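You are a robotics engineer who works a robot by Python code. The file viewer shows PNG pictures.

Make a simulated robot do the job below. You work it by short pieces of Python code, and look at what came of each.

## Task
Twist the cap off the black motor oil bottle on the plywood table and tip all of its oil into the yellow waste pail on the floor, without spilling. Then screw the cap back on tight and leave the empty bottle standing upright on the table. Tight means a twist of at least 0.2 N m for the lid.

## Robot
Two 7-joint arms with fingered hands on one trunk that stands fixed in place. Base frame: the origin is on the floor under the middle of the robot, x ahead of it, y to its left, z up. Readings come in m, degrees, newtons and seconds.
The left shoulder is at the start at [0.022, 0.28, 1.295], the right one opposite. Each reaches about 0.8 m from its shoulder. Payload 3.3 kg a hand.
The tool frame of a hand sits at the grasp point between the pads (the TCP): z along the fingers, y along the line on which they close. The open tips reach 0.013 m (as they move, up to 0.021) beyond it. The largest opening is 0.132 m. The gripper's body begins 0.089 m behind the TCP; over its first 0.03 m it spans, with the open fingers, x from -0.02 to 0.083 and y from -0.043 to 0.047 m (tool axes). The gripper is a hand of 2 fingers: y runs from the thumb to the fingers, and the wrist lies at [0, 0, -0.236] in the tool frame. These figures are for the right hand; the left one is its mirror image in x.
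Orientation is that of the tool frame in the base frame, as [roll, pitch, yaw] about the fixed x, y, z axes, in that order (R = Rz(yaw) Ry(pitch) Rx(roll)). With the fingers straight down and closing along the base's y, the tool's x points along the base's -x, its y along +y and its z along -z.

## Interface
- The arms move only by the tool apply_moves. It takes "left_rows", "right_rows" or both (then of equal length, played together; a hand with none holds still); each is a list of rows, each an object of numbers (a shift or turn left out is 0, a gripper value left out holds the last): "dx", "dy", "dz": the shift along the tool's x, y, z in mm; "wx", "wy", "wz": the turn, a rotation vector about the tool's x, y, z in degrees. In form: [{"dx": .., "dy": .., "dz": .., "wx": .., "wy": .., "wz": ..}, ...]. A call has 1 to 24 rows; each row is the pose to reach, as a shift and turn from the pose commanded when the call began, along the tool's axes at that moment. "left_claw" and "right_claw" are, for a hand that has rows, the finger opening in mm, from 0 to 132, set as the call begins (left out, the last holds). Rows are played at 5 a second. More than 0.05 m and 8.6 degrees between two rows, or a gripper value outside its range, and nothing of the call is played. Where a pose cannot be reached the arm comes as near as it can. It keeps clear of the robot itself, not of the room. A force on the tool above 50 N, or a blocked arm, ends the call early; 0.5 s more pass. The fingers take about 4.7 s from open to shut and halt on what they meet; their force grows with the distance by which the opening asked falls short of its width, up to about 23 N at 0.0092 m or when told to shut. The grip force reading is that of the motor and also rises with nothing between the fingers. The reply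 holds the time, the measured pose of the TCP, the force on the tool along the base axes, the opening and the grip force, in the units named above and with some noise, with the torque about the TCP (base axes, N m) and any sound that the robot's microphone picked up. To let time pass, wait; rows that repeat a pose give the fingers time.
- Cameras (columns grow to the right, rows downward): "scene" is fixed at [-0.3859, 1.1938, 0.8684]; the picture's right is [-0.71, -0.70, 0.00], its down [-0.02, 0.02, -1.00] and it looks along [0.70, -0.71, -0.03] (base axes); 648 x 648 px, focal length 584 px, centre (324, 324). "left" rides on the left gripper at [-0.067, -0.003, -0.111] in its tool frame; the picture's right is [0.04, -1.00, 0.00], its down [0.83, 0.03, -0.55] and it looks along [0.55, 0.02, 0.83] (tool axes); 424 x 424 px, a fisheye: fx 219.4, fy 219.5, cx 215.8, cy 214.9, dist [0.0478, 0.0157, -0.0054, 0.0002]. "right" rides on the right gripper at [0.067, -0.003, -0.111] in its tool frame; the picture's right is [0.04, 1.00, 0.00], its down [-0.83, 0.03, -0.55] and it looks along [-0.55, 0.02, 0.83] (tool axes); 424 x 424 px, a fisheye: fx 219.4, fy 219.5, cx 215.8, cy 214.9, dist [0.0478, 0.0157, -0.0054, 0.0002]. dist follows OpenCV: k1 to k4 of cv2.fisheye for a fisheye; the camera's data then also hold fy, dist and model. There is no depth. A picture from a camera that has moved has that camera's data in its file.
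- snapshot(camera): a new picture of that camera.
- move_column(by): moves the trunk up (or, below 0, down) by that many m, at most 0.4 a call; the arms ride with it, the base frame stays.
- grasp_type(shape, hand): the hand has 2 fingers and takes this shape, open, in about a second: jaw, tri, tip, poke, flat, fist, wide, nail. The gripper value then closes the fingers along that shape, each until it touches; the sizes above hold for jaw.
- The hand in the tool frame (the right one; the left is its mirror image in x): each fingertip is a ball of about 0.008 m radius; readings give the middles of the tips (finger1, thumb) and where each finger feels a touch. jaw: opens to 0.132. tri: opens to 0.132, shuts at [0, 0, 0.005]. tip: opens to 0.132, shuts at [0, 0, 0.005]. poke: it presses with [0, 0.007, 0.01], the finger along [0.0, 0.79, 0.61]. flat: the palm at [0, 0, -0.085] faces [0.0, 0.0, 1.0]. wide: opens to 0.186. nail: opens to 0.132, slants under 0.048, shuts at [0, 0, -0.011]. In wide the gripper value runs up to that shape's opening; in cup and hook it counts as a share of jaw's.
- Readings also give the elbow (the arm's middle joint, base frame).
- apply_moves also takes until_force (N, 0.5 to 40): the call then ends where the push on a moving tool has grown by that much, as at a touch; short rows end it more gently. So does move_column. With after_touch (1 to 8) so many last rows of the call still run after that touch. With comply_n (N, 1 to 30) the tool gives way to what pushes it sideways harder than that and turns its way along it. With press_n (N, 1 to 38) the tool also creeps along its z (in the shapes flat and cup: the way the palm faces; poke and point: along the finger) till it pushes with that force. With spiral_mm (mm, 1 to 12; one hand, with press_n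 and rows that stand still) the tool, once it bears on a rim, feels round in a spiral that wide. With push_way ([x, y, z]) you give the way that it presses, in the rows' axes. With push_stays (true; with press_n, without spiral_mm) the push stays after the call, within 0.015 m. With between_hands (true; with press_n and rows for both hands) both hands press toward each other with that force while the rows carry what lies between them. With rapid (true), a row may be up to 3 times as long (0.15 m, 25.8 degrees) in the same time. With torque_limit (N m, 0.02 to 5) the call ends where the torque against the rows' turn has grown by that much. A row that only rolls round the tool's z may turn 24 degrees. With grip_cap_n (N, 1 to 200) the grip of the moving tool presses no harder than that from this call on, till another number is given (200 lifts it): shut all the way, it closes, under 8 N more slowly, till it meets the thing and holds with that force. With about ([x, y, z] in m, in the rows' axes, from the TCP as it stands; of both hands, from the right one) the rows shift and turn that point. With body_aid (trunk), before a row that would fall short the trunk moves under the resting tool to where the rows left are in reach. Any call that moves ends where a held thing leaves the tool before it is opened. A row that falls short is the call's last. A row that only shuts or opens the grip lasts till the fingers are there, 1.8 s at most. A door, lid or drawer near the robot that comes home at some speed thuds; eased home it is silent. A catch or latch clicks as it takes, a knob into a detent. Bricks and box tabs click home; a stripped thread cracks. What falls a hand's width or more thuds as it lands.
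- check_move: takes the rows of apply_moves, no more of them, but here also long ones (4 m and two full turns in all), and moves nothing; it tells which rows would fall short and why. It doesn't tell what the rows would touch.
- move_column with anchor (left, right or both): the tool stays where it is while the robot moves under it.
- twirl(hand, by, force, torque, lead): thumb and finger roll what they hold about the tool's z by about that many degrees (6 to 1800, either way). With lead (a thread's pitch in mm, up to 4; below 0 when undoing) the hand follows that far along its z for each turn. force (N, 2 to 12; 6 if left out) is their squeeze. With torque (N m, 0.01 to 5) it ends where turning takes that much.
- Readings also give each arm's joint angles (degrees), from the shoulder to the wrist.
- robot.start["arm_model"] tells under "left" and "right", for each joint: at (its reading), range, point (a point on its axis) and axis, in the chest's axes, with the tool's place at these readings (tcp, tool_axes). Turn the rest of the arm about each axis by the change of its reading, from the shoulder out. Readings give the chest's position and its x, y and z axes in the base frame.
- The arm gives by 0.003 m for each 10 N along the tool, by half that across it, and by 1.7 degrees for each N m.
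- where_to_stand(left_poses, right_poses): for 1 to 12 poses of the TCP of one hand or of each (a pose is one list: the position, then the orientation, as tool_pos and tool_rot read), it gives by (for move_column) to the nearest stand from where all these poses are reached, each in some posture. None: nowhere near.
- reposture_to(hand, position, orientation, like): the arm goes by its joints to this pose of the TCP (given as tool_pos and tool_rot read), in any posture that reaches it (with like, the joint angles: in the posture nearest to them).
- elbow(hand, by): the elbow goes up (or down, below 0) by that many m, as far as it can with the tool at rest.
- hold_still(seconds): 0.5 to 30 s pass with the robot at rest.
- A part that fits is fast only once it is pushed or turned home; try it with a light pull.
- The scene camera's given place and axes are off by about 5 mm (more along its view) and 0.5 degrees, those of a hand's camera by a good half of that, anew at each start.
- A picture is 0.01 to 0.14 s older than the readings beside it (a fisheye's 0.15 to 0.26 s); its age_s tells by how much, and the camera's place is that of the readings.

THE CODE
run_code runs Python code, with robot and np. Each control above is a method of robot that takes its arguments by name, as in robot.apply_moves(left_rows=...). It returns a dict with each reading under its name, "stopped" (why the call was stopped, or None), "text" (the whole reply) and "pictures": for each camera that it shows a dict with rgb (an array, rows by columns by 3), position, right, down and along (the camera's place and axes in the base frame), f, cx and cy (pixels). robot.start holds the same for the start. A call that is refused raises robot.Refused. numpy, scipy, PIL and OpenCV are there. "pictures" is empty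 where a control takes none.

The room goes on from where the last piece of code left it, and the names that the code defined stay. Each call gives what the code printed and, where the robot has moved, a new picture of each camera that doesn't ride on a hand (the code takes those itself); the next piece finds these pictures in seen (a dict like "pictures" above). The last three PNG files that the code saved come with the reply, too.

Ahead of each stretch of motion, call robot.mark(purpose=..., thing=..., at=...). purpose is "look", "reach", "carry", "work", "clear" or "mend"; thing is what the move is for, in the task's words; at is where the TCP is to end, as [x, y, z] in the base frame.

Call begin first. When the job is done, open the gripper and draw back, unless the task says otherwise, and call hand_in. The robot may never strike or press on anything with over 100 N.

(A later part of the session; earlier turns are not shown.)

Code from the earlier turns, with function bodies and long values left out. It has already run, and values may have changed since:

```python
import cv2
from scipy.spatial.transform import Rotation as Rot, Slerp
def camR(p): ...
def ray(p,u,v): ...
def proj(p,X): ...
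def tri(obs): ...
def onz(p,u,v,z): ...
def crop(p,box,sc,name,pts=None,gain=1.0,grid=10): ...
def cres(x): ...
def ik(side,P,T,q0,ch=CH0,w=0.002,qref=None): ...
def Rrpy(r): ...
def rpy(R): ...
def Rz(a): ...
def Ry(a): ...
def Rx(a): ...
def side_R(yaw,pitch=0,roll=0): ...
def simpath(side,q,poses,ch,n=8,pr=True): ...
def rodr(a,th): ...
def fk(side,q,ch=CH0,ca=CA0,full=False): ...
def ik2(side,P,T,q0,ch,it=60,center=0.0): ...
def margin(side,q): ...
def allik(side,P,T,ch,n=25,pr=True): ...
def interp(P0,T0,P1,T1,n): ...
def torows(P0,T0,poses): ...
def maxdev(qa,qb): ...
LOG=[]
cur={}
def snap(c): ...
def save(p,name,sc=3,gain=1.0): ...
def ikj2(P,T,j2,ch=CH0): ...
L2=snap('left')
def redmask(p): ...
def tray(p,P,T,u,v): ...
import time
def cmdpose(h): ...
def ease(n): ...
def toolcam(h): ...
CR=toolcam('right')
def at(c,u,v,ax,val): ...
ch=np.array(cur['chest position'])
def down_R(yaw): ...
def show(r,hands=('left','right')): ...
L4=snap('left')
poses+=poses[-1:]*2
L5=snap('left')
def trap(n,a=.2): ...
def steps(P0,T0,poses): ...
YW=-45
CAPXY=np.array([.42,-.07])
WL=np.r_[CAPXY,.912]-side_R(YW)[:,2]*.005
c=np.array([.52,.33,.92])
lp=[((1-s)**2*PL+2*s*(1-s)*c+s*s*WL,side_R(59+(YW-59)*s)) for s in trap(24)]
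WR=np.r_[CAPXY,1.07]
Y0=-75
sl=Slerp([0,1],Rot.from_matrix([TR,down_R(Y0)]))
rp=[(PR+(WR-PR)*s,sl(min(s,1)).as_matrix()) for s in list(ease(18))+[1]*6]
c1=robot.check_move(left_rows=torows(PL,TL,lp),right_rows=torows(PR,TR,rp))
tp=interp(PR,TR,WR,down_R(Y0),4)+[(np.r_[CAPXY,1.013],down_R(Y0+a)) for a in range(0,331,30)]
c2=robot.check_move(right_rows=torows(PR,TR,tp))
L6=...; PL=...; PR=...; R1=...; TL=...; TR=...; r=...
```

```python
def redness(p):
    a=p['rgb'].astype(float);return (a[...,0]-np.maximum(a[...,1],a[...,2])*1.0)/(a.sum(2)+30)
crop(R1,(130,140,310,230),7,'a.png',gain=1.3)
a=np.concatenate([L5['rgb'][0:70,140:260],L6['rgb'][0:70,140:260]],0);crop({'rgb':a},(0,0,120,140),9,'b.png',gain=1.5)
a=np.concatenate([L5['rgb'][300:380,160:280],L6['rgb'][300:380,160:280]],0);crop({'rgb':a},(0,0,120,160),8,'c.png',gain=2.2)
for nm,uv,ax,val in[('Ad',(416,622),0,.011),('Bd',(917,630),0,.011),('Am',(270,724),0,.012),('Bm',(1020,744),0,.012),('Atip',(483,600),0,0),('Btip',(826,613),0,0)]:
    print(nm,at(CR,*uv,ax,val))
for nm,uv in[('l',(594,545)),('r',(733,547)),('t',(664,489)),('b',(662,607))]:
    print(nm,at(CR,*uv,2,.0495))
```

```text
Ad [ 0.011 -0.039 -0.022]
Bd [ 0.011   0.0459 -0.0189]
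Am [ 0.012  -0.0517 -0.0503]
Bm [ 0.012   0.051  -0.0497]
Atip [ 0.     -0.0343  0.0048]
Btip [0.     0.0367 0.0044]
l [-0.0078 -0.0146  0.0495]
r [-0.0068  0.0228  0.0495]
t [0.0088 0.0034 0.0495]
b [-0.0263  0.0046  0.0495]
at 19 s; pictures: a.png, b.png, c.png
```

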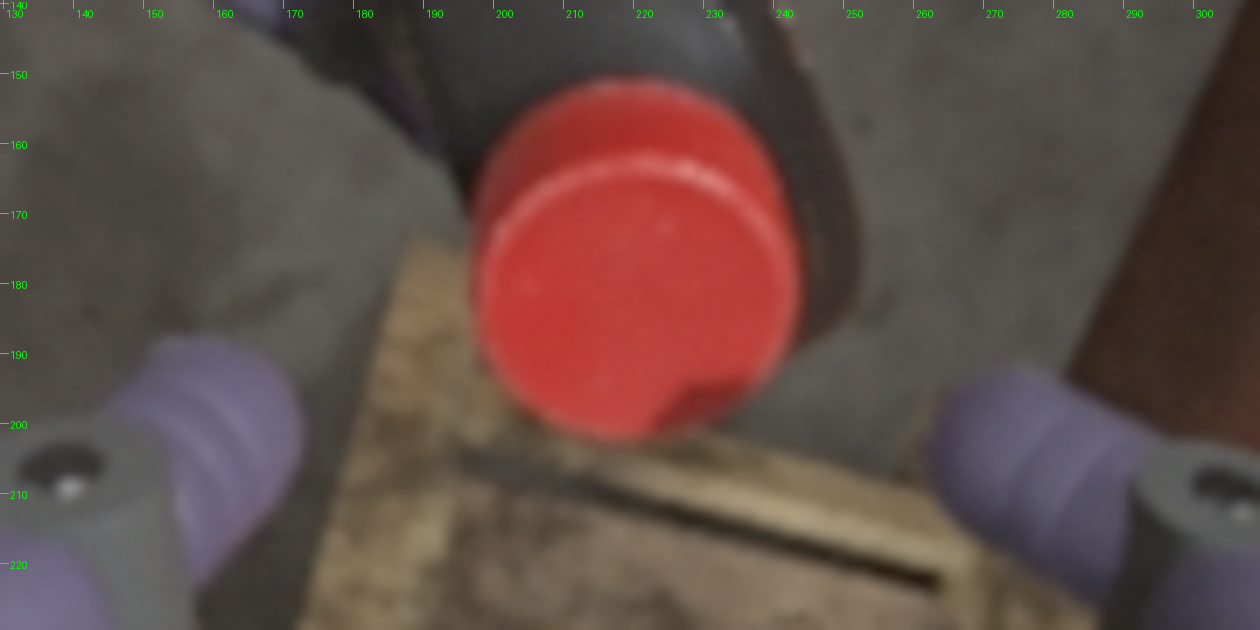

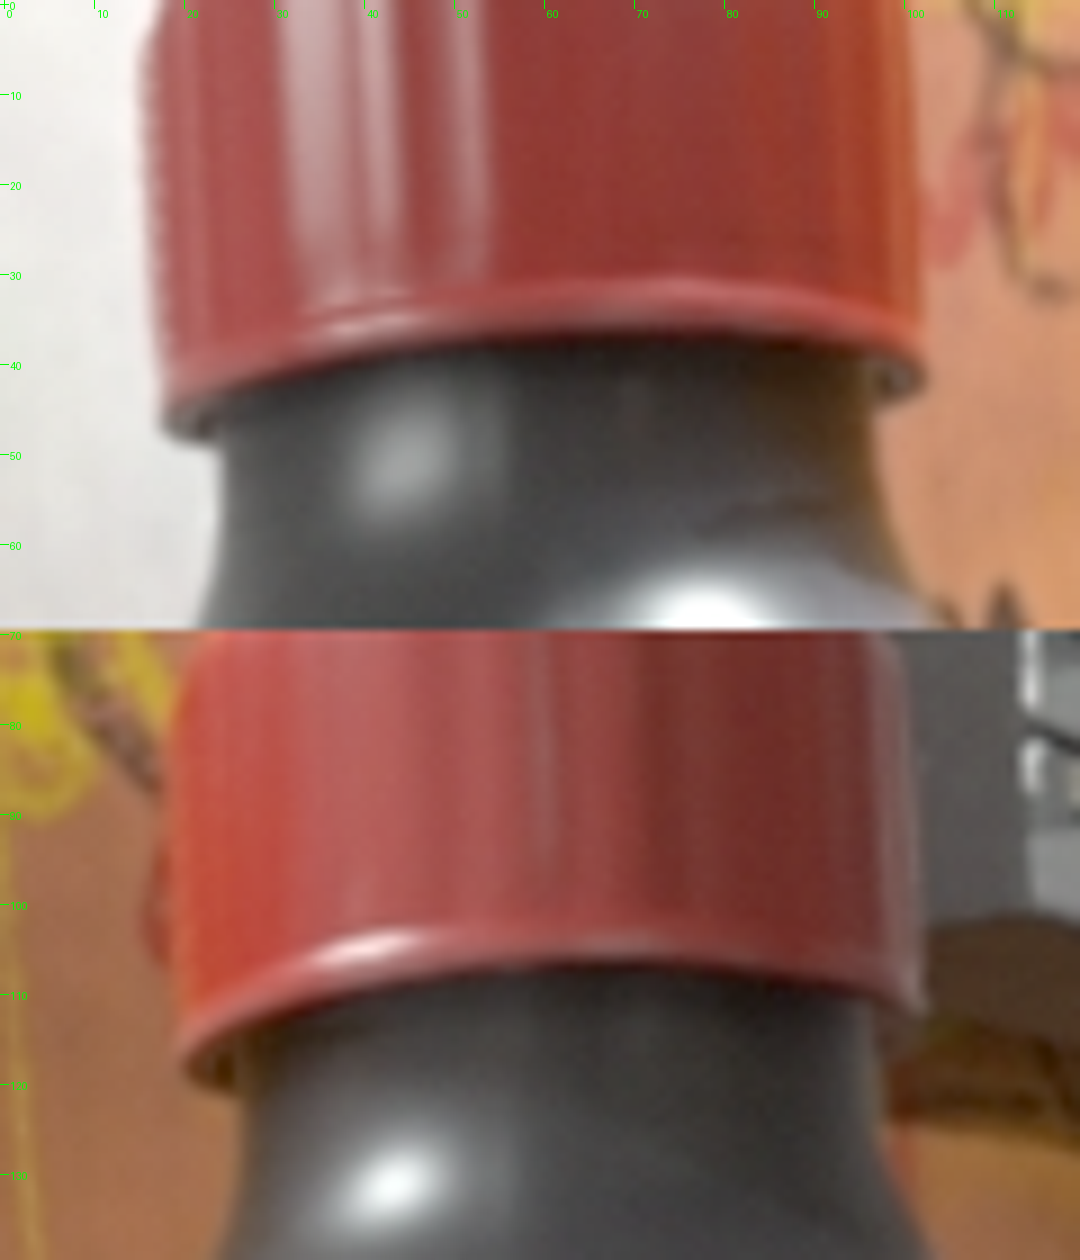

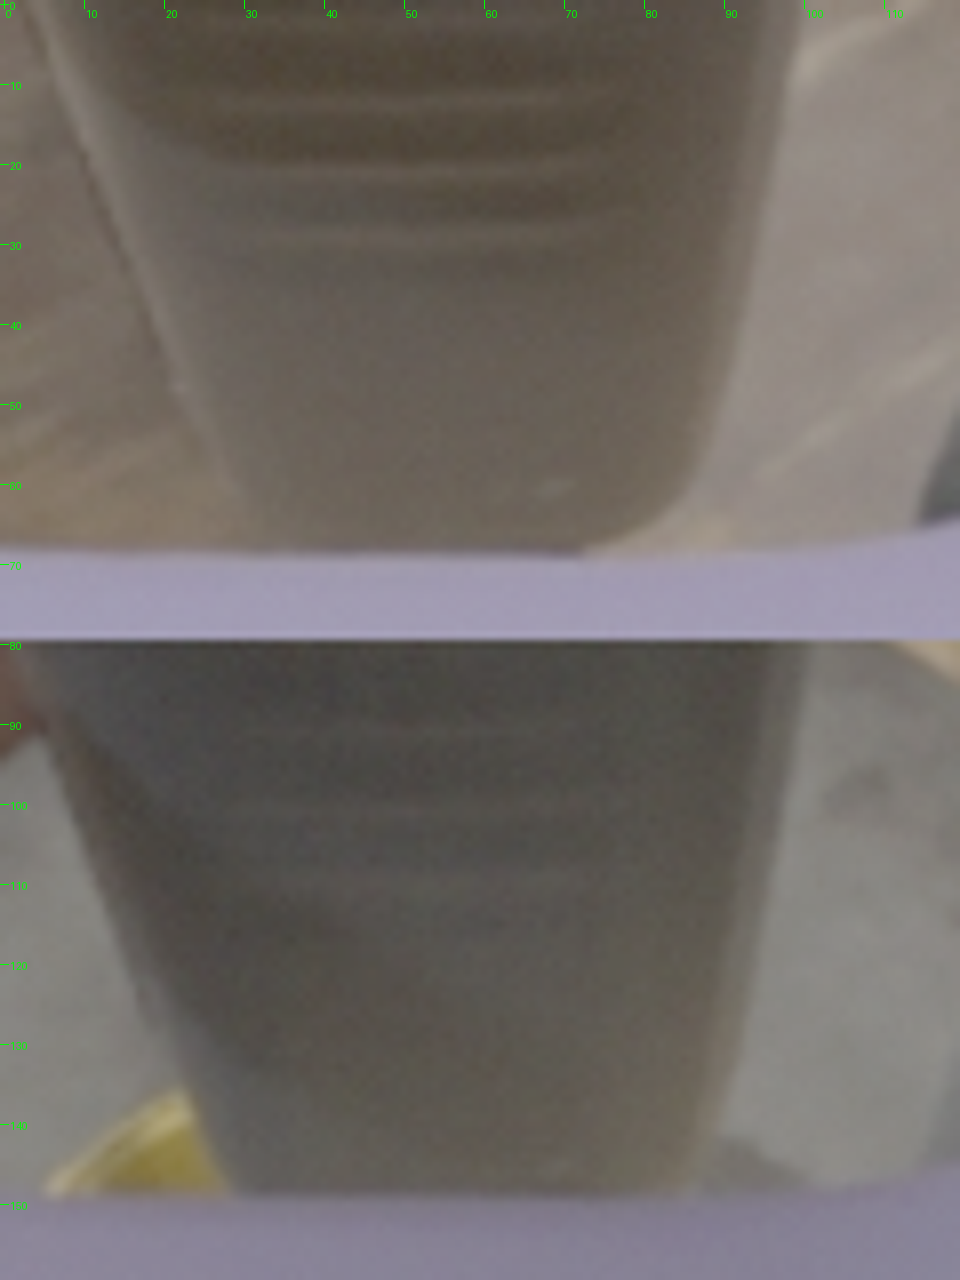

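```python
def torows(P0,T0,poses):
    rows=[];prev=np.zeros(3)
    for P,T in poses:
        d=T0.T@(np.array(P)-P0)*1000;w=np.degrees(Rot.from_matrix(T0.T@T).as_rotvec());n=np.linalg.norm(w)
        if n>1e-6: w=min([w+360*k*w/n for k in(-1,0,1)],key=lambda x:np.linalg.norm(x-prev))
        prev=w;rows.append(dict(zip(['dx','dy','dz','wx','wy','wz'],map(float,[*d,*w]))))
    return rows
G=PR+TR@np.array([-.0073,.0028,0]);G[2]=1.014
robot.mark(purpose='reach',thing='cap of the motor oil bottle',at=list(map(float,G)))
rp=[]
for s in ease(6):
    k=min(1,s*1.6);rp.append((np.r_[PR[:2]+(G-PR)[:2]*k,PR[2]+(G[2]-PR[2])*s],down_R(Y0-13*s)))
r=robot.apply_moves(right_rows=torows(PR,TR,rp),right_claw=50);show(r);PR,TR=rp[-1];YR=Y0-13
R2=snap('right');L7=snap('left');save(L7,'l.png',sc=2,gain=1.4)
a=np.linspace(0,2*np.pi,40)
def circ(c,r): return np.c_[c[0]+r*np.cos(a),c[1]+r*np.sin(a),c[2]+0*a]
crop(R2,(130,140,310,260),7,'a.png',gain=1.3,pts=proj(CR,circ([0,.0012,-.006],.019)))
s=snap('scene');crop(s,(400,190,520,350),7,'b.png',gain=1.5)
```

```text
t: 20.5
left_tool_pos: [0.416, -0.0694, 0.9126]
left_tool_rot: [-90.4, 89.8, -135.6]
left_wrist_force: [-0.4, 0.3, -2.6]
left_moment: [0.04, 0.01, -0.02]
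left_width: 0.051
left_grasp_force: 22.9
left_fingertips: [[0.0002, 0.0341, 0.0054], [0.0, -0.0324, 0.0046]]
left_touch: [[-0.0001, 0.028, 0.005], [-0.0005, -0.0273, 0.0036]]
left_joint angles: [0.5, 2.3, -39.3, 93.1, -5.8, -0.9, 91.6]
left_elbow: [0.0441, 0.2736, 0.9393]
right_tool_pos: [0.4264, -0.076, 1.0156]
right_tool_rot: [-179.7, 0.0, 92.1]
right_wrist_force: [0.1, 0.9, 0.2]
right_moment: [0.02, 0.0, 0.02]
right_width: 0.0505
right_grasp_force: 0.1
right_fingertips: [[0.0001, 0.033, 0.0055], [0.0001, -0.033, 0.0043]]
right_joint angles: [117.7, -3.0, -114.3, 74.5, -72.4, 32.5, 164.7]
right_elbow: [0.2856, -0.2409, 1.3476]
right joints allow a turn about the tool's z of: [10.0, -360.0]
trunk travel left (down, up): [-0.509, 0.251]
chest position: [0.0076, 0.0008, 1.2275]
chest axes: [[0.9998, 0.0, -0.0209], [0.0, 1.0, -0.0001], [0.0209, 0.0001, 0.9998]]
at 20 s; pictures: scene, l.png, a.png, b.png
```

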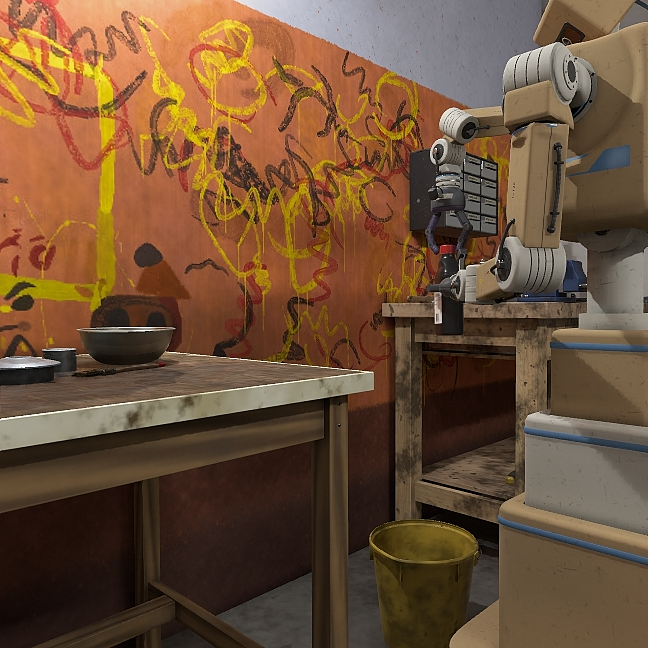

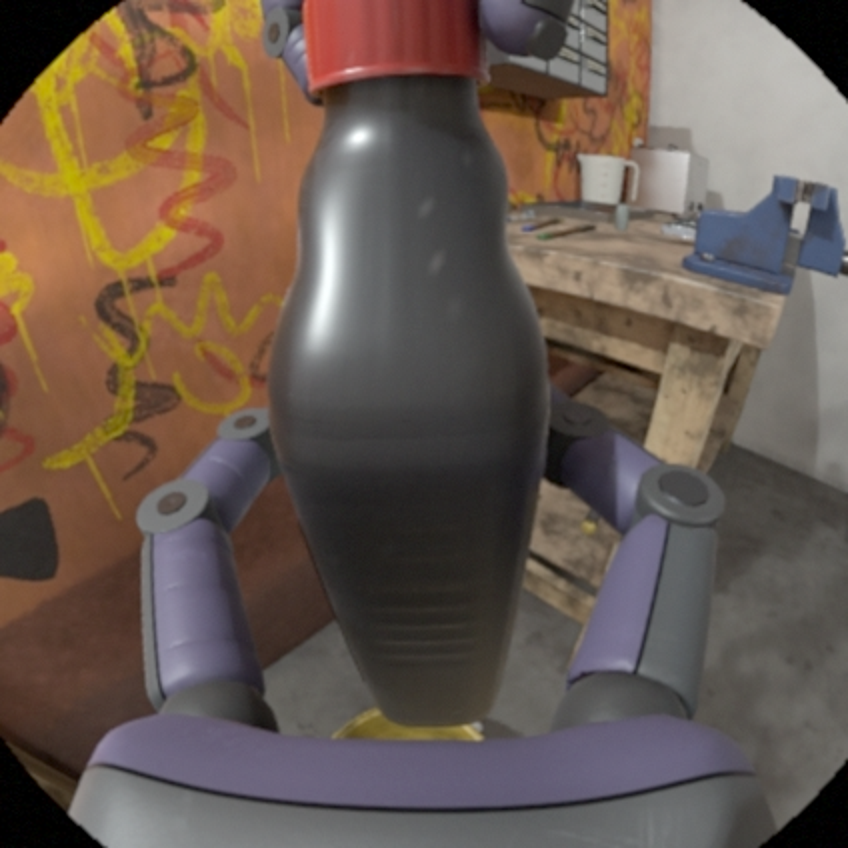

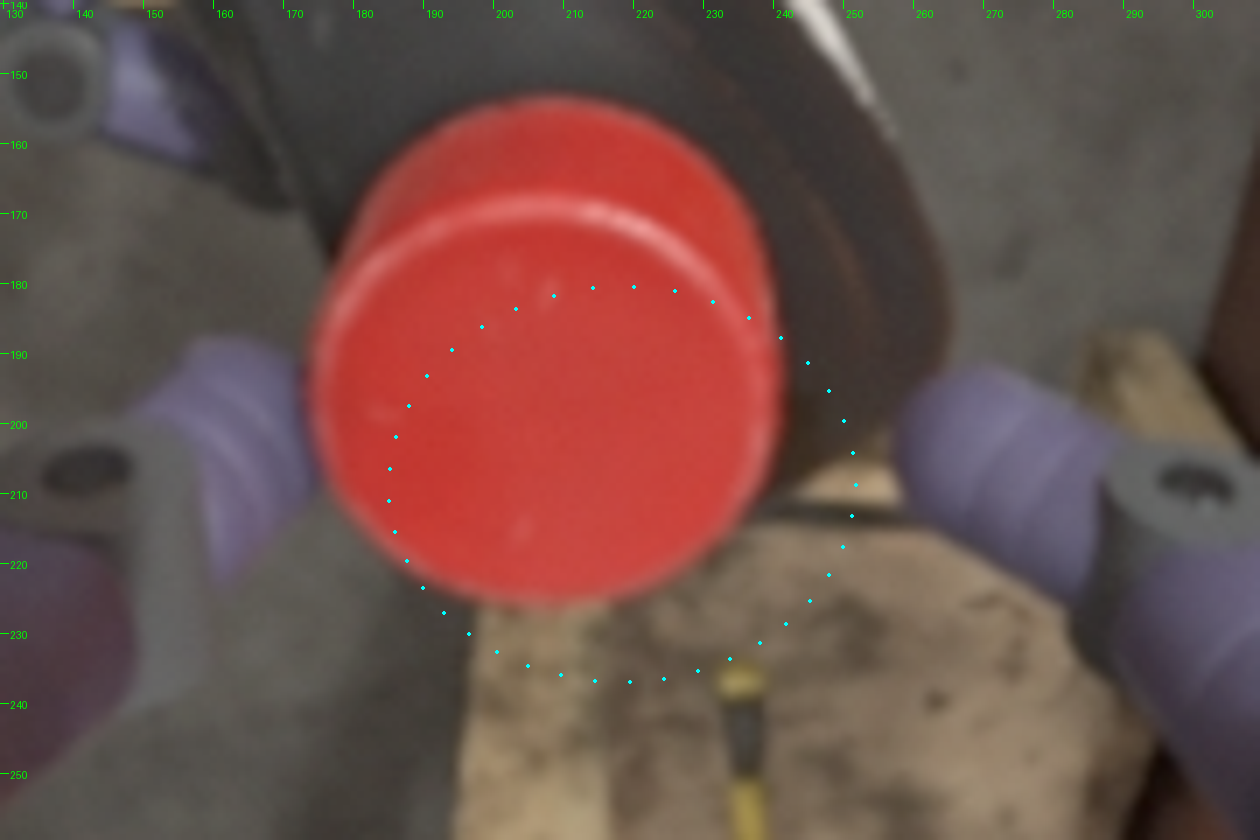

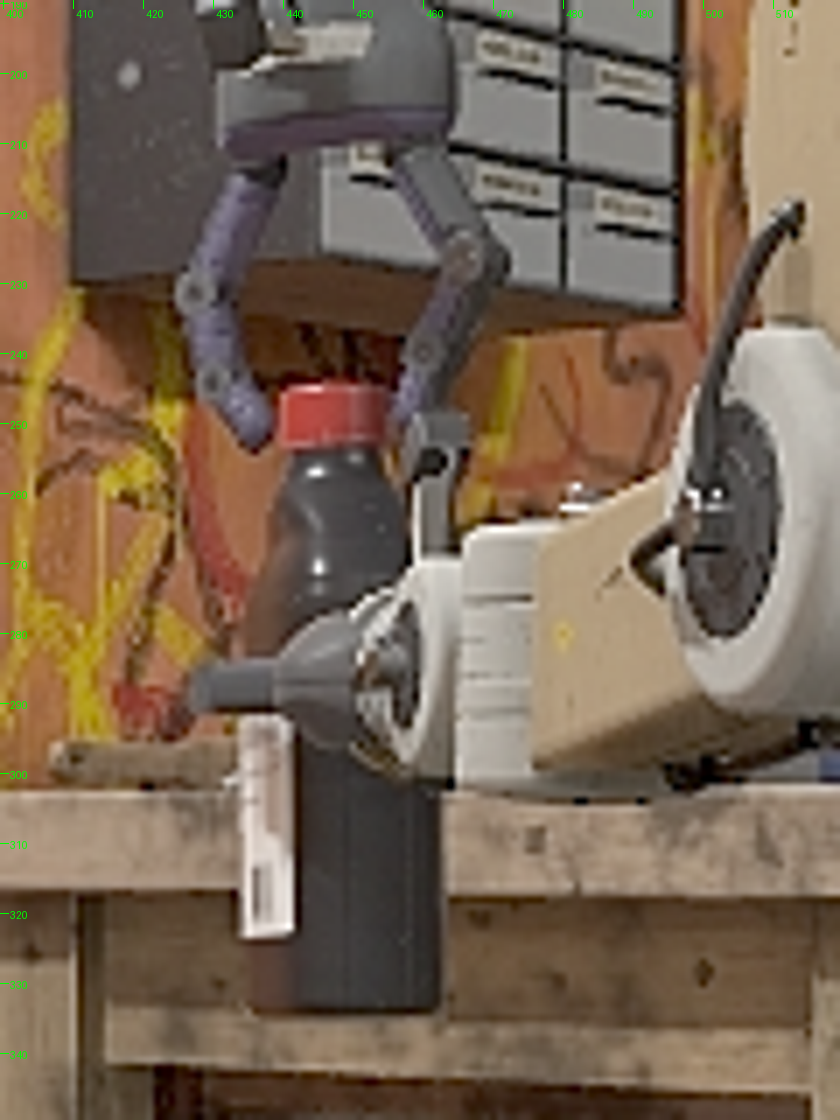

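```python
def capblob(p,box=(140,120,300,270)):
    m=redmask(p).astype(np.uint8);mm=np.zeros_like(m);mm[box[1]:box[3],box[0]:box[2]]=m[box[1]:box[3],box[0]:box[2]]
    mm=cv2.morphologyEx(mm,cv2.MORPH_CLOSE,np.ones((7,7),np.uint8))
    n,lab,st,ce=cv2.connectedComponentsWithStats(mm);i=1+np.argmax(st[1:,4]);return st[i],ce[i]
print(capblob(R2))
for i in range(8):
    t=time.time();r=robot.snapshot(camera='right');p=r['pictures']['right'];print(capblob(p),r.get('t'),round(time.time()-t,2))
```

```text
(array([ 174,  154,   69,   73, 4055], dtype=int32), array([208.308 , 190.2367]))
(array([ 174,  154,   69,   73, 4052], dtype=int32), array([208.2804, 190.2744])) None 0.33
(array([ 174,  154,   69,   73, 4053], dtype=int32), array([208.3025, 190.2403])) None 0.24
(array([ 174,  154,   69,   73, 4053], dtype=int32), array([208.3212, 190.2536])) None 0.23
(array([ 174,  154,   69,   73, 4054], dtype=int32), array([208.3113, 190.2272])) None 0.26
(array([ 174,  154,   69,   73, 4048], dtype=int32), array([208.3177, 190.2441])) None 0.26
(array([ 174,  154,   69,   73, 4056], dtype=int32), array([208.322 , 190.2401])) None 0.2
(array([ 174,  154,   69,   73, 4057], dtype=int32), array([208.3281, 190.2472])) None 0.23
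(array([ 174,  154,   69,   73, 4055], dtype=int32), array([208.2626, 190.2658])) None 0.2
at 20 s; pictures: none, as the robot has not moved
```

```python
for i in range(2):
    r=robot.hold_still(seconds=0.5);cur.update({k:v for k,v in r.items() if k!='pictures'})
    p=snap('right');print(r['t'],capblob(p),r['left_mean force'],r['right_mean force'],r.get('right_touch'),r['left_moment'])
R3=p;L8=snap('left');save(L8,'l.png',sc=2,gain=1.4)
```

```text
21.0 (array([ 186,  166,   67,   71, 3860], dtype=int32), array([217.7513, 201.1466])) [-0.15, 0.01, -2.96] [-0.43, 0.14, -0.28] None [-0.01, -0.04, 0.0]
21.5 (array([ 172,  153,   69,   74, 4069], dtype=int32), array([206.5962, 189.7724])) [0.18, 0.32, -2.97] [0.07, -0.01, 0.28] None [0.05, 0.03, -0.01]
at 21 s; pictures: scene, l.png
```

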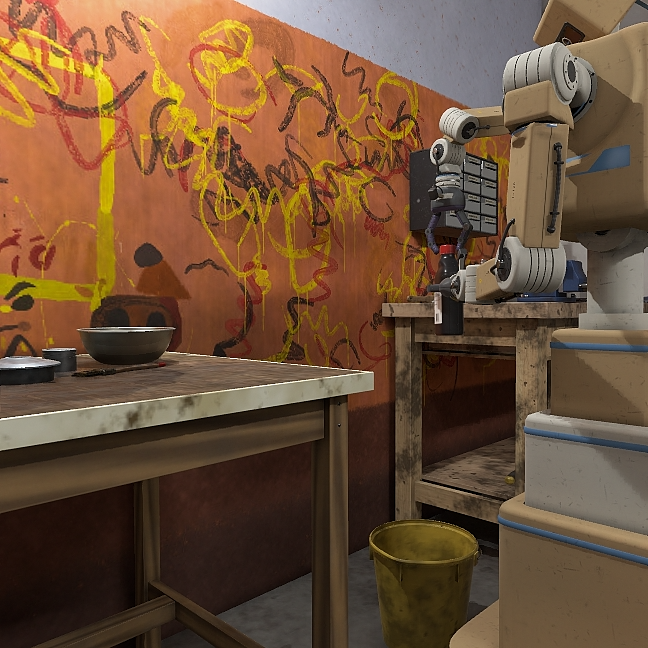

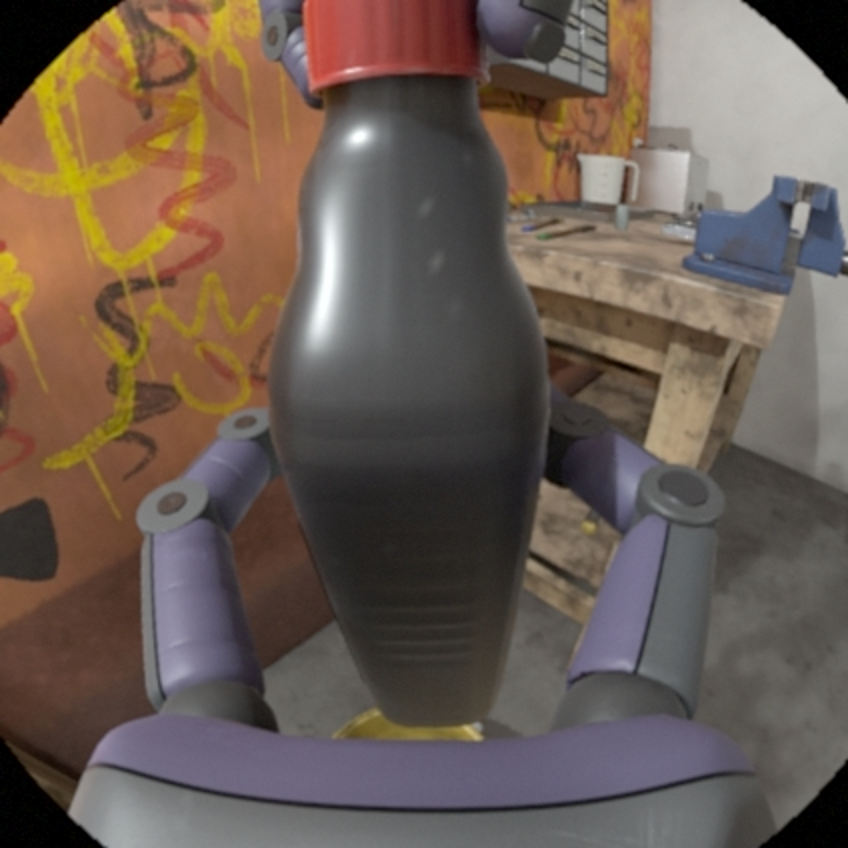

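```python
AX=PR-side_R(YW)[:,2]*.0045;print(AX,TL.T@(AX-PL))
def about(P,T,C,R): return C+R@(P-C),R@T
for dy in(15,20,25,30):
    lp=[about(PL,TL,np.r_[AX[:2],PL[2]],Rz(dy*s)) for s in ease(6)]
    lp.append((lp[-1][0]+lp[-1][1][:,2]*.032,lp[-1][1]))
    print(dy,robot.check_move(left_rows=torows(PL,TL,lp))['text'])
    q,e1,e2=ik2('left',*lp[-2],cur['left_joint angles'],ch);print(np.round(q),fk('left',q,ch,full=True)[2][3:6])
```

```text
[ 0.4214 -0.0731  1.014 ] [-0.102  -0.0012  0.0082]
15 every row is in reach
left fingertips at the last pose, as now bent (base frame): [[0.463, -0.058, 0.912], [0.429, -0.115, 0.912]]
[ -8.  -8. -42.  91.  11.   2.  79.] [[0.0032 0.2199 0.9422]
 [0.1492 0.0861 0.9145]
 [0.2102 0.0502 0.912 ]]
20 every row is in reach
left fingertips at the last pose, as now bent (base frame): [[0.462, -0.054, 0.912], [0.433, -0.114, 0.912]]
[-10. -12. -42.  89.  16.   5.  75.] [[-0.0057  0.1995  0.948 ]
 [ 0.1371  0.0627  0.9181]
 [ 0.2003  0.0313  0.9119]]
25 left hand would fall short: row 7 (row 7: the arm would meet the robot's body; short by 0.022 m and 0.0 degrees; the last pose is in reach with the trunk moved by -0.2 m; with body_aid the robot looks for a place from which the rows are in reach)
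left fingertips at the last pose, as now bent (base frame): [[0.46, -0.051, 0.912], [0.436, -0.113, 0.912]]
[-11. -17. -43.  85.  21.   9.  72.] [[-0.0117  0.1786  0.9556]
 [ 0.1275  0.0389  0.9226]
 [ 0.192   0.0116  0.9119]]
30 left hand would fall short: row 6, 7 (row 6: the arm would meet the robot's body; short by 0.001 m and 5.0 degrees; the last pose is in reach with the trunk moved by -0.15 m; with body_aid the robot looks for a place from which the rows are in reach)
left fingertips at the last pose, as now bent (base frame): [[0.458, -0.047, 0.912], [0.439, -0.112, 0.912]]
[-12. -21. -43.  81.  25.  14.  70.] [[-0.0146  0.1574  0.9649]
 [ 0.1206  0.0148  0.9278]
 [ 0.1855 -0.0087  0.9119]]
at 21 s; pictures: scene
```

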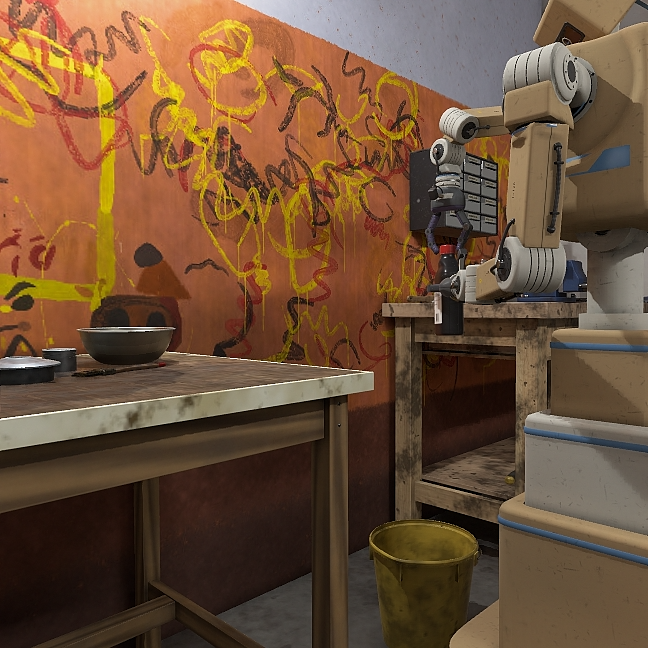

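```python
lp=[about(PL,TL,np.r_[AX[:2],PL[2]],Rz(18*s)) for s in ease(6)]
AX[2]=1.0132
rp=[(PR+(AX-PR)*min(1,2*s),down_R(YR-2*s)) for s in ease(6)]
robot.mark(purpose='reach',thing='cap of the motor oil bottle',at=list(map(float,AX)))
r=robot.apply_moves(left_rows=torows(PL,TL,lp),right_rows=torows(PR,TR,rp));PL,TL=lp[-1];PR,TR=rp[-1];YR-=2;YW+=18
print(r['stopped'],capblob(snap('right')))
r=robot.apply_moves(right_rows=[{}]*3,right_claw=41);show(r)
R4=snap('right');L9=snap('left');save(L9,'l.png',sc=2,gain=1.4);print(capblob(R4))
crop(R4,(130,140,310,260),7,'a.png',gain=1.3,pts=proj(CR,circ([0,.0012,-.006],.019)))
```

```text
None (array([ 190,  166,   67,   73, 3932], dtype=int32), array([221.5554, 202.0196]))
t: 24.8
left_tool_pos: [0.4134, -0.0687, 0.911]
left_tool_rot: [-172.4, 89.9, 160.6]
left_wrist_force: [0.6, 0.4, -3.2]
left_mean force: [-0.08, 0.16, -3.07]
left_moment: [0.01, 0.01, -0.01]
left_width: 0.0513
left_grasp_force: 23.2
left_fingertips: [[0.0002, 0.0341, 0.0054], [-0.0007, -0.0334, 0.0031]]
left_touch: [[-0.0003, 0.029, 0.0048], [-0.0005, -0.028, 0.0046]]
left_joint angles: [-6.4, -7.9, -47.5, 89.9, 19.7, 3.0, 79.5]
left_elbow: [0.0049, 0.2209, 0.9422]
right_tool_pos: [0.4222, -0.0732, 1.014]
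right_tool_rot: [-180.0, 0.3, 90.0]
right_wrist_force: [-0.1, -0.2, -0.9]
right_mean force: [0.04, 0.11, 0.12]
right_moment: [0.01, -0.01, -0.01]
right_width: 0.0418
right_grasp_force: 0.0
right_fingertips: [[0.0004, 0.0292, 0.0053], [0.0004, -0.0303, 0.0049]]
right_joint angles: [117.4, -3.4, -113.3, 75.0, -73.1, 31.6, 167.6]
right_elbow: [0.2857, -0.2392, 1.3443]
right joints allow a turn about the tool's z of: [10.0, -360.0]
trunk travel left (down, up): [-0.509, 0.251]
chest position: [0.0073, 0.0004, 1.2271]
chest axes: [[0.9998, 0.0, -0.0207], [0.0, 1.0, 0.0002], [0.0207, -0.0002, 0.9998]]
(array([ 181,  163,   69,   73, 4004], dtype=int32), array([214.9156, 199.7365]))
at 25 s; pictures: scene, l.png, a.png
```

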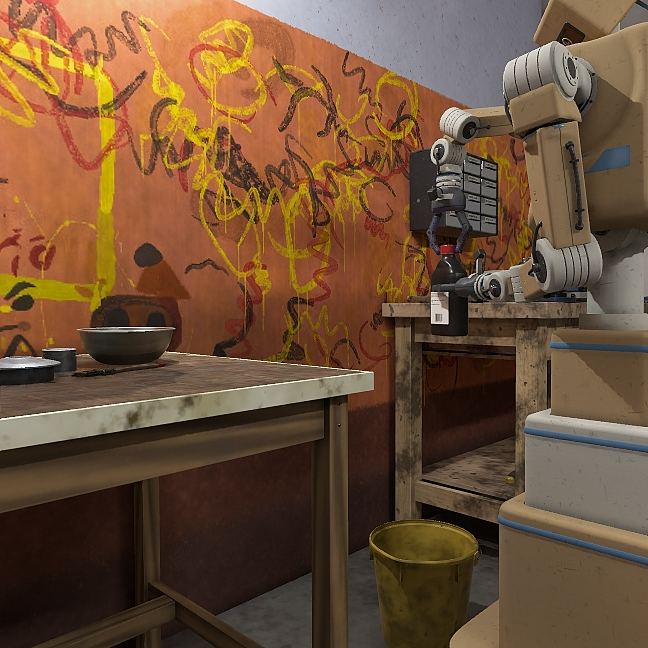

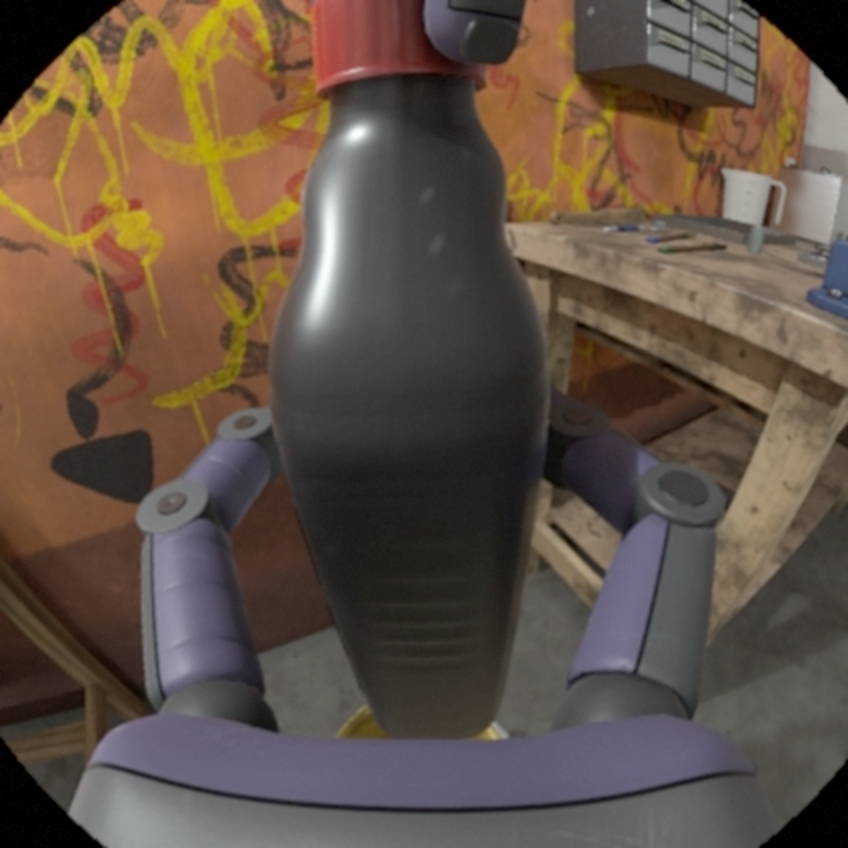

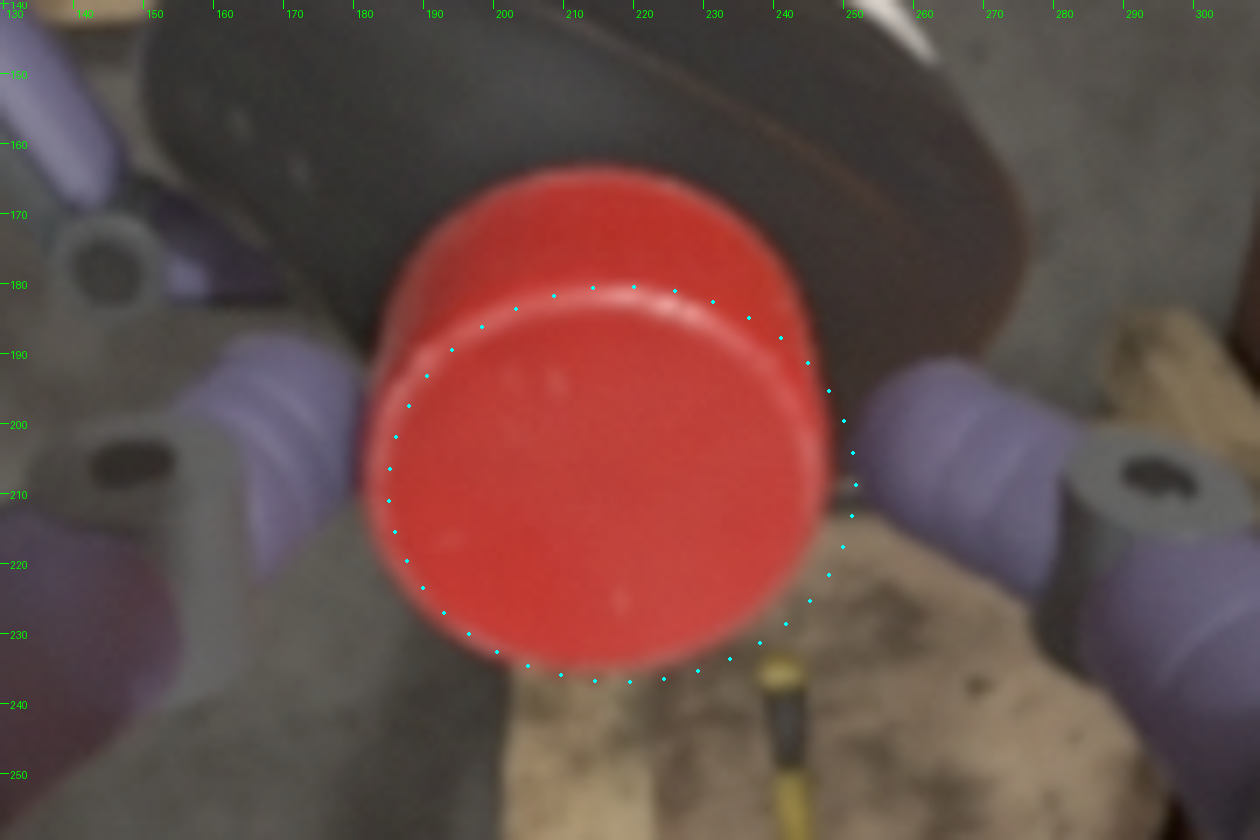

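```python
r=robot.apply_moves(right_rows=[{}],right_claw=0);show(r)
R5=snap('right');L10=snap('left');save(R5,'r.png',sc=3,gain=1.5);print(capblob(R5))
crop(R5,(130,140,310,260),7,'a.png',gain=1.3,pts=proj(CR,circ([0,.0012,-.006],.019)))
s=snap('scene');crop(s,(400,190,520,350),7,'b.png',gain=1.5)
```

```text
t: 26.3
left_tool_pos: [0.4137, -0.0684, 0.9113]
left_tool_rot: [-120.3, 89.7, -147.2]
left_wrist_force: [1.3, 0.8, -1.9]
left_mean force: [0.63, 0.45, -2.25]
left_moment: [-0.14, 0.07, 0.01]
left_width: 0.0513
left_grasp_force: 23.0
left_fingertips: [[0.0002, 0.0341, 0.0054], [0.0002, -0.0331, 0.0032]]
left_touch: [[0.0004, 0.0289, 0.005], [0.0001, -0.028, 0.0043]]
left_joint angles: [-6.4, -8.0, -47.4, 90.0, 19.7, 3.0, 79.7]
left_elbow: [0.0049, 0.2209, 0.9422]
right_tool_pos: [0.4226, -0.0729, 1.0138]
right_tool_rot: [-179.9, 0.3, 90.0]
right_wrist_force: [-1.7, -0.9, 0.1]
right_mean force: [-0.55, -0.48, 0.11]
right_moment: [0.0, 0.0, -0.03]
right_width: 0.0343
right_grasp_force: 23.1
right_fingertips: [[-0.0001, 0.0243, 0.0044], [0.0, -0.0248, 0.0044]]
right_touch: [[0.0015, 0.0205, 0.0034], [0.0013, -0.0193, 0.0043]]
right_joint angles: [117.3, -3.6, -113.5, 74.6, -73.2, 31.7, 167.5]
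right_elbow: [0.2908, -0.2346, 1.3491]
right joints allow a turn about the tool's z of: [10.0, -360.0]
trunk travel left (down, up): [-0.509, 0.251]
chest position: [0.0073, 0.0004, 1.2271]
chest axes: [[0.9998, 0.0, -0.0207], [0.0, 1.0, 0.0002], [0.0207, -0.0002, 0.9998]]
(array([ 185,  163,   67,   73, 3991], dtype=int32), array([217.8865, 199.7988]))
at 26 s; pictures: scene, r.png, a.png, b.png
```

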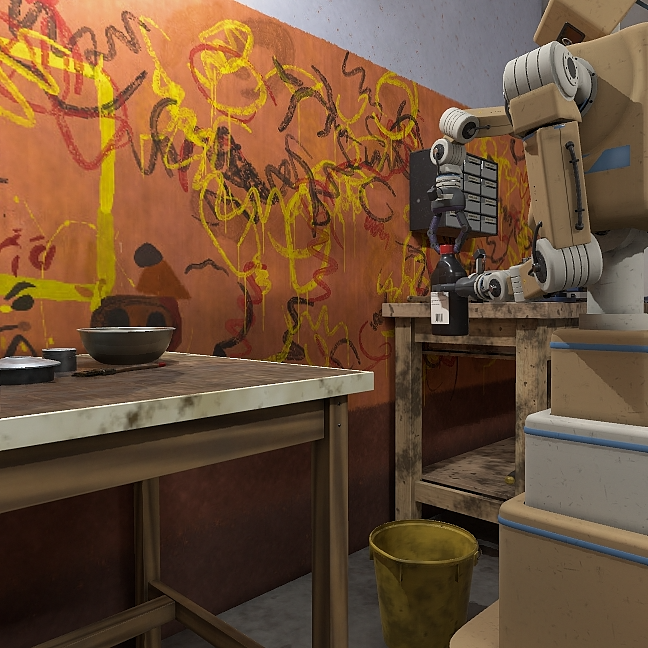

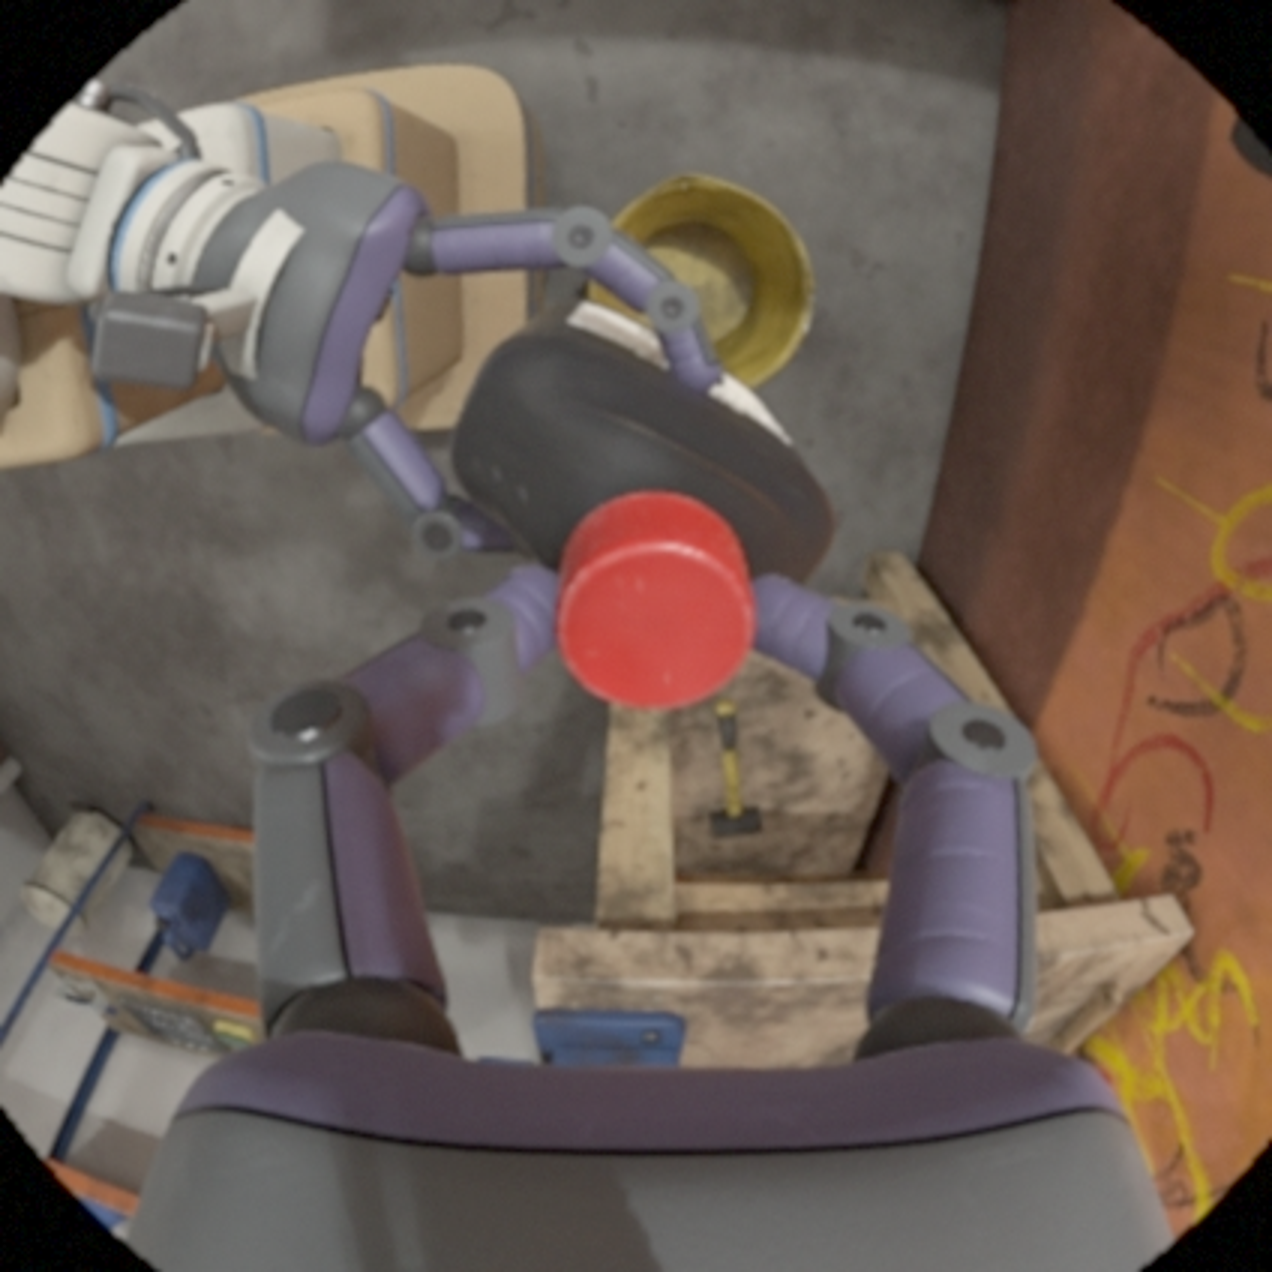

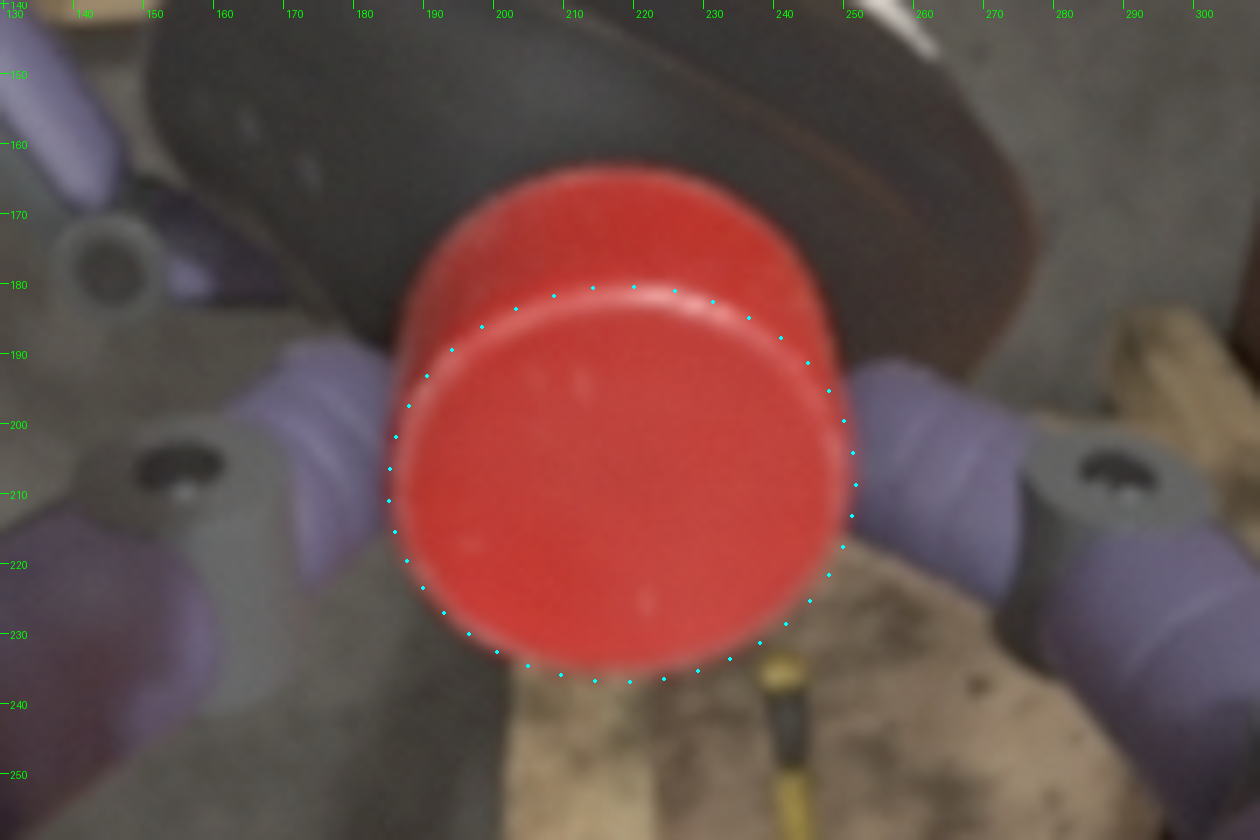

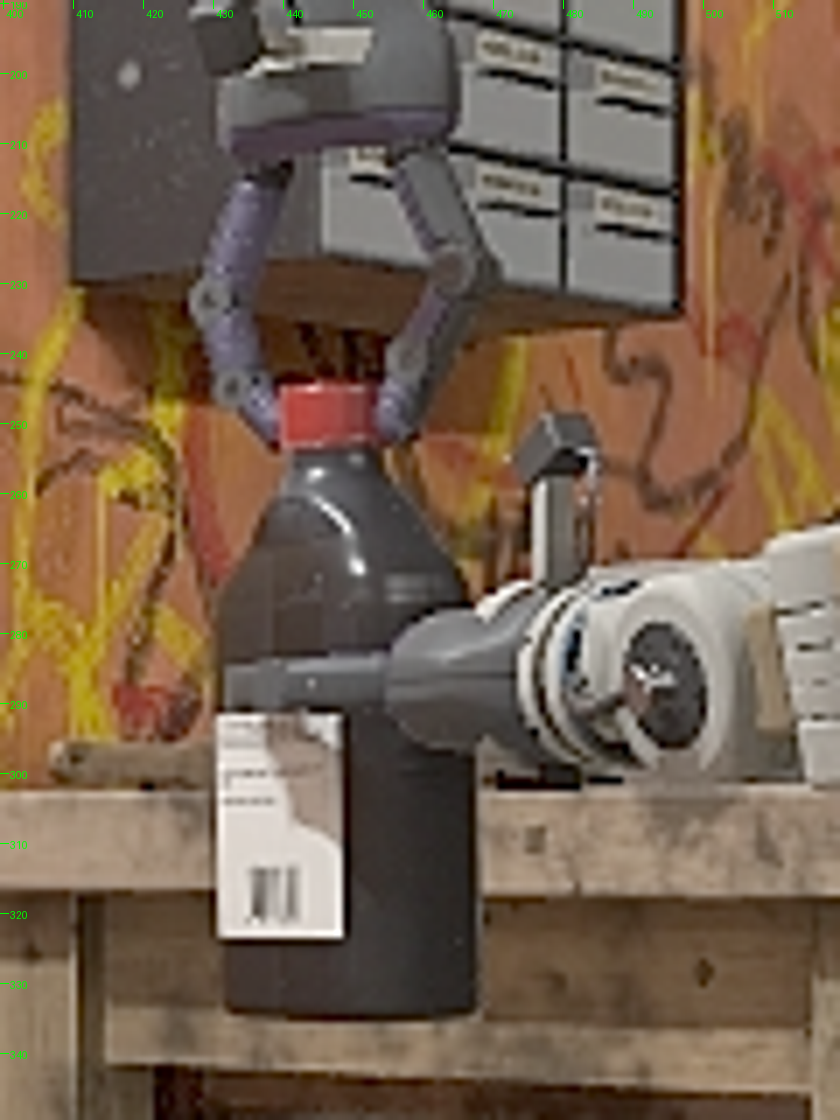

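```python
robot.mark(purpose='reach',thing='black motor oil bottle',at=list(map(float,PL+TL[:,2]*.033)))
r=robot.apply_moves(left_rows=[{}],left_claw=59);print(r['stopped'],r['left_width'],r['right_width'],r['right_mean force'] if 'right_mean force' in r else r['right_wrist_force'],r['left_wrist_force'])
if r['right_width']>.03:
    r=robot.apply_moves(left_rows=[{'dz':d} for d in(5,10,15,20,24,26,28,30,32,34,36,38,40)],until_force=2.5);show(r)
    print('advance',TL.T@(np.array(r['left_tool_pos'])-PL))
R6=snap('right');L11=snap('left');save(R6,'r.png',sc=3,gain=1.5);save(L11,'l.png',sc=2,gain=1.5);print(capblob(R6))
s=snap('scene');crop(s,(400,190,520,350),7,'b.png',gain=1.5)
```

```text
None 0.0578 0.0343 [-0.37, -0.37, -0.25] [-0.2, 0.1, 0.1]
t: 30.1
left_tool_pos: [0.4501, -0.0878, 0.9108]
left_tool_rot: [-173.8, 89.9, 159.3]
left_wrist_force: [-1.4, -0.1, 0.4]
left_moment: [0.03, 0.01, -0.02]
left_width: 0.0593
left_grasp_force: 0.1
left_fingertips: [[0.0011, 0.0374, 0.0051], [-0.0004, -0.0374, 0.0042]]
left_joint angles: [8.5, -6.5, -60.8, 79.2, 33.9, -0.6, 93.6]
left_elbow: [0.0738, 0.2241, 0.9445]
right_tool_pos: [0.4222, -0.0733, 1.0119]
right_tool_rot: [-180.0, 0.3, 90.0]
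right_wrist_force: [1.0, -0.5, -0.1]
right_moment: [-0.01, -0.08, 0.02]
right_width: 0.0343
right_grasp_force: 23.1
right_fingertips: [[-0.0001, 0.0243, 0.0044], [-0.0002, -0.0237, 0.0041]]
right_touch: [[0.0005, 0.02, 0.0046], [0.0003, -0.0193, 0.0037]]
right_joint angles: [117.3, -3.6, -113.4, 74.8, -73.1, 31.5, 167.6]
right_elbow: [0.2908, -0.2346, 1.3491]
left joints allow a turn about the tool's z of: [320.0, 0.0]
trunk travel left (down, up): [-0.509, 0.251]
chest position: [0.0077, 0.0004, 1.2272]
chest axes: [[0.9998, 0.0, -0.0212], [0.0, 1.0, 0.0002], [0.0212, -0.0002, 0.9998]]
advance [ 0.0012 -0.0013  0.0404]
(array([ 185,  163,   67,   73, 3980], dtype=int32), array([217.9058, 199.6631]))
at 30 s; pictures: scene, r.png, l.png, b.png
```

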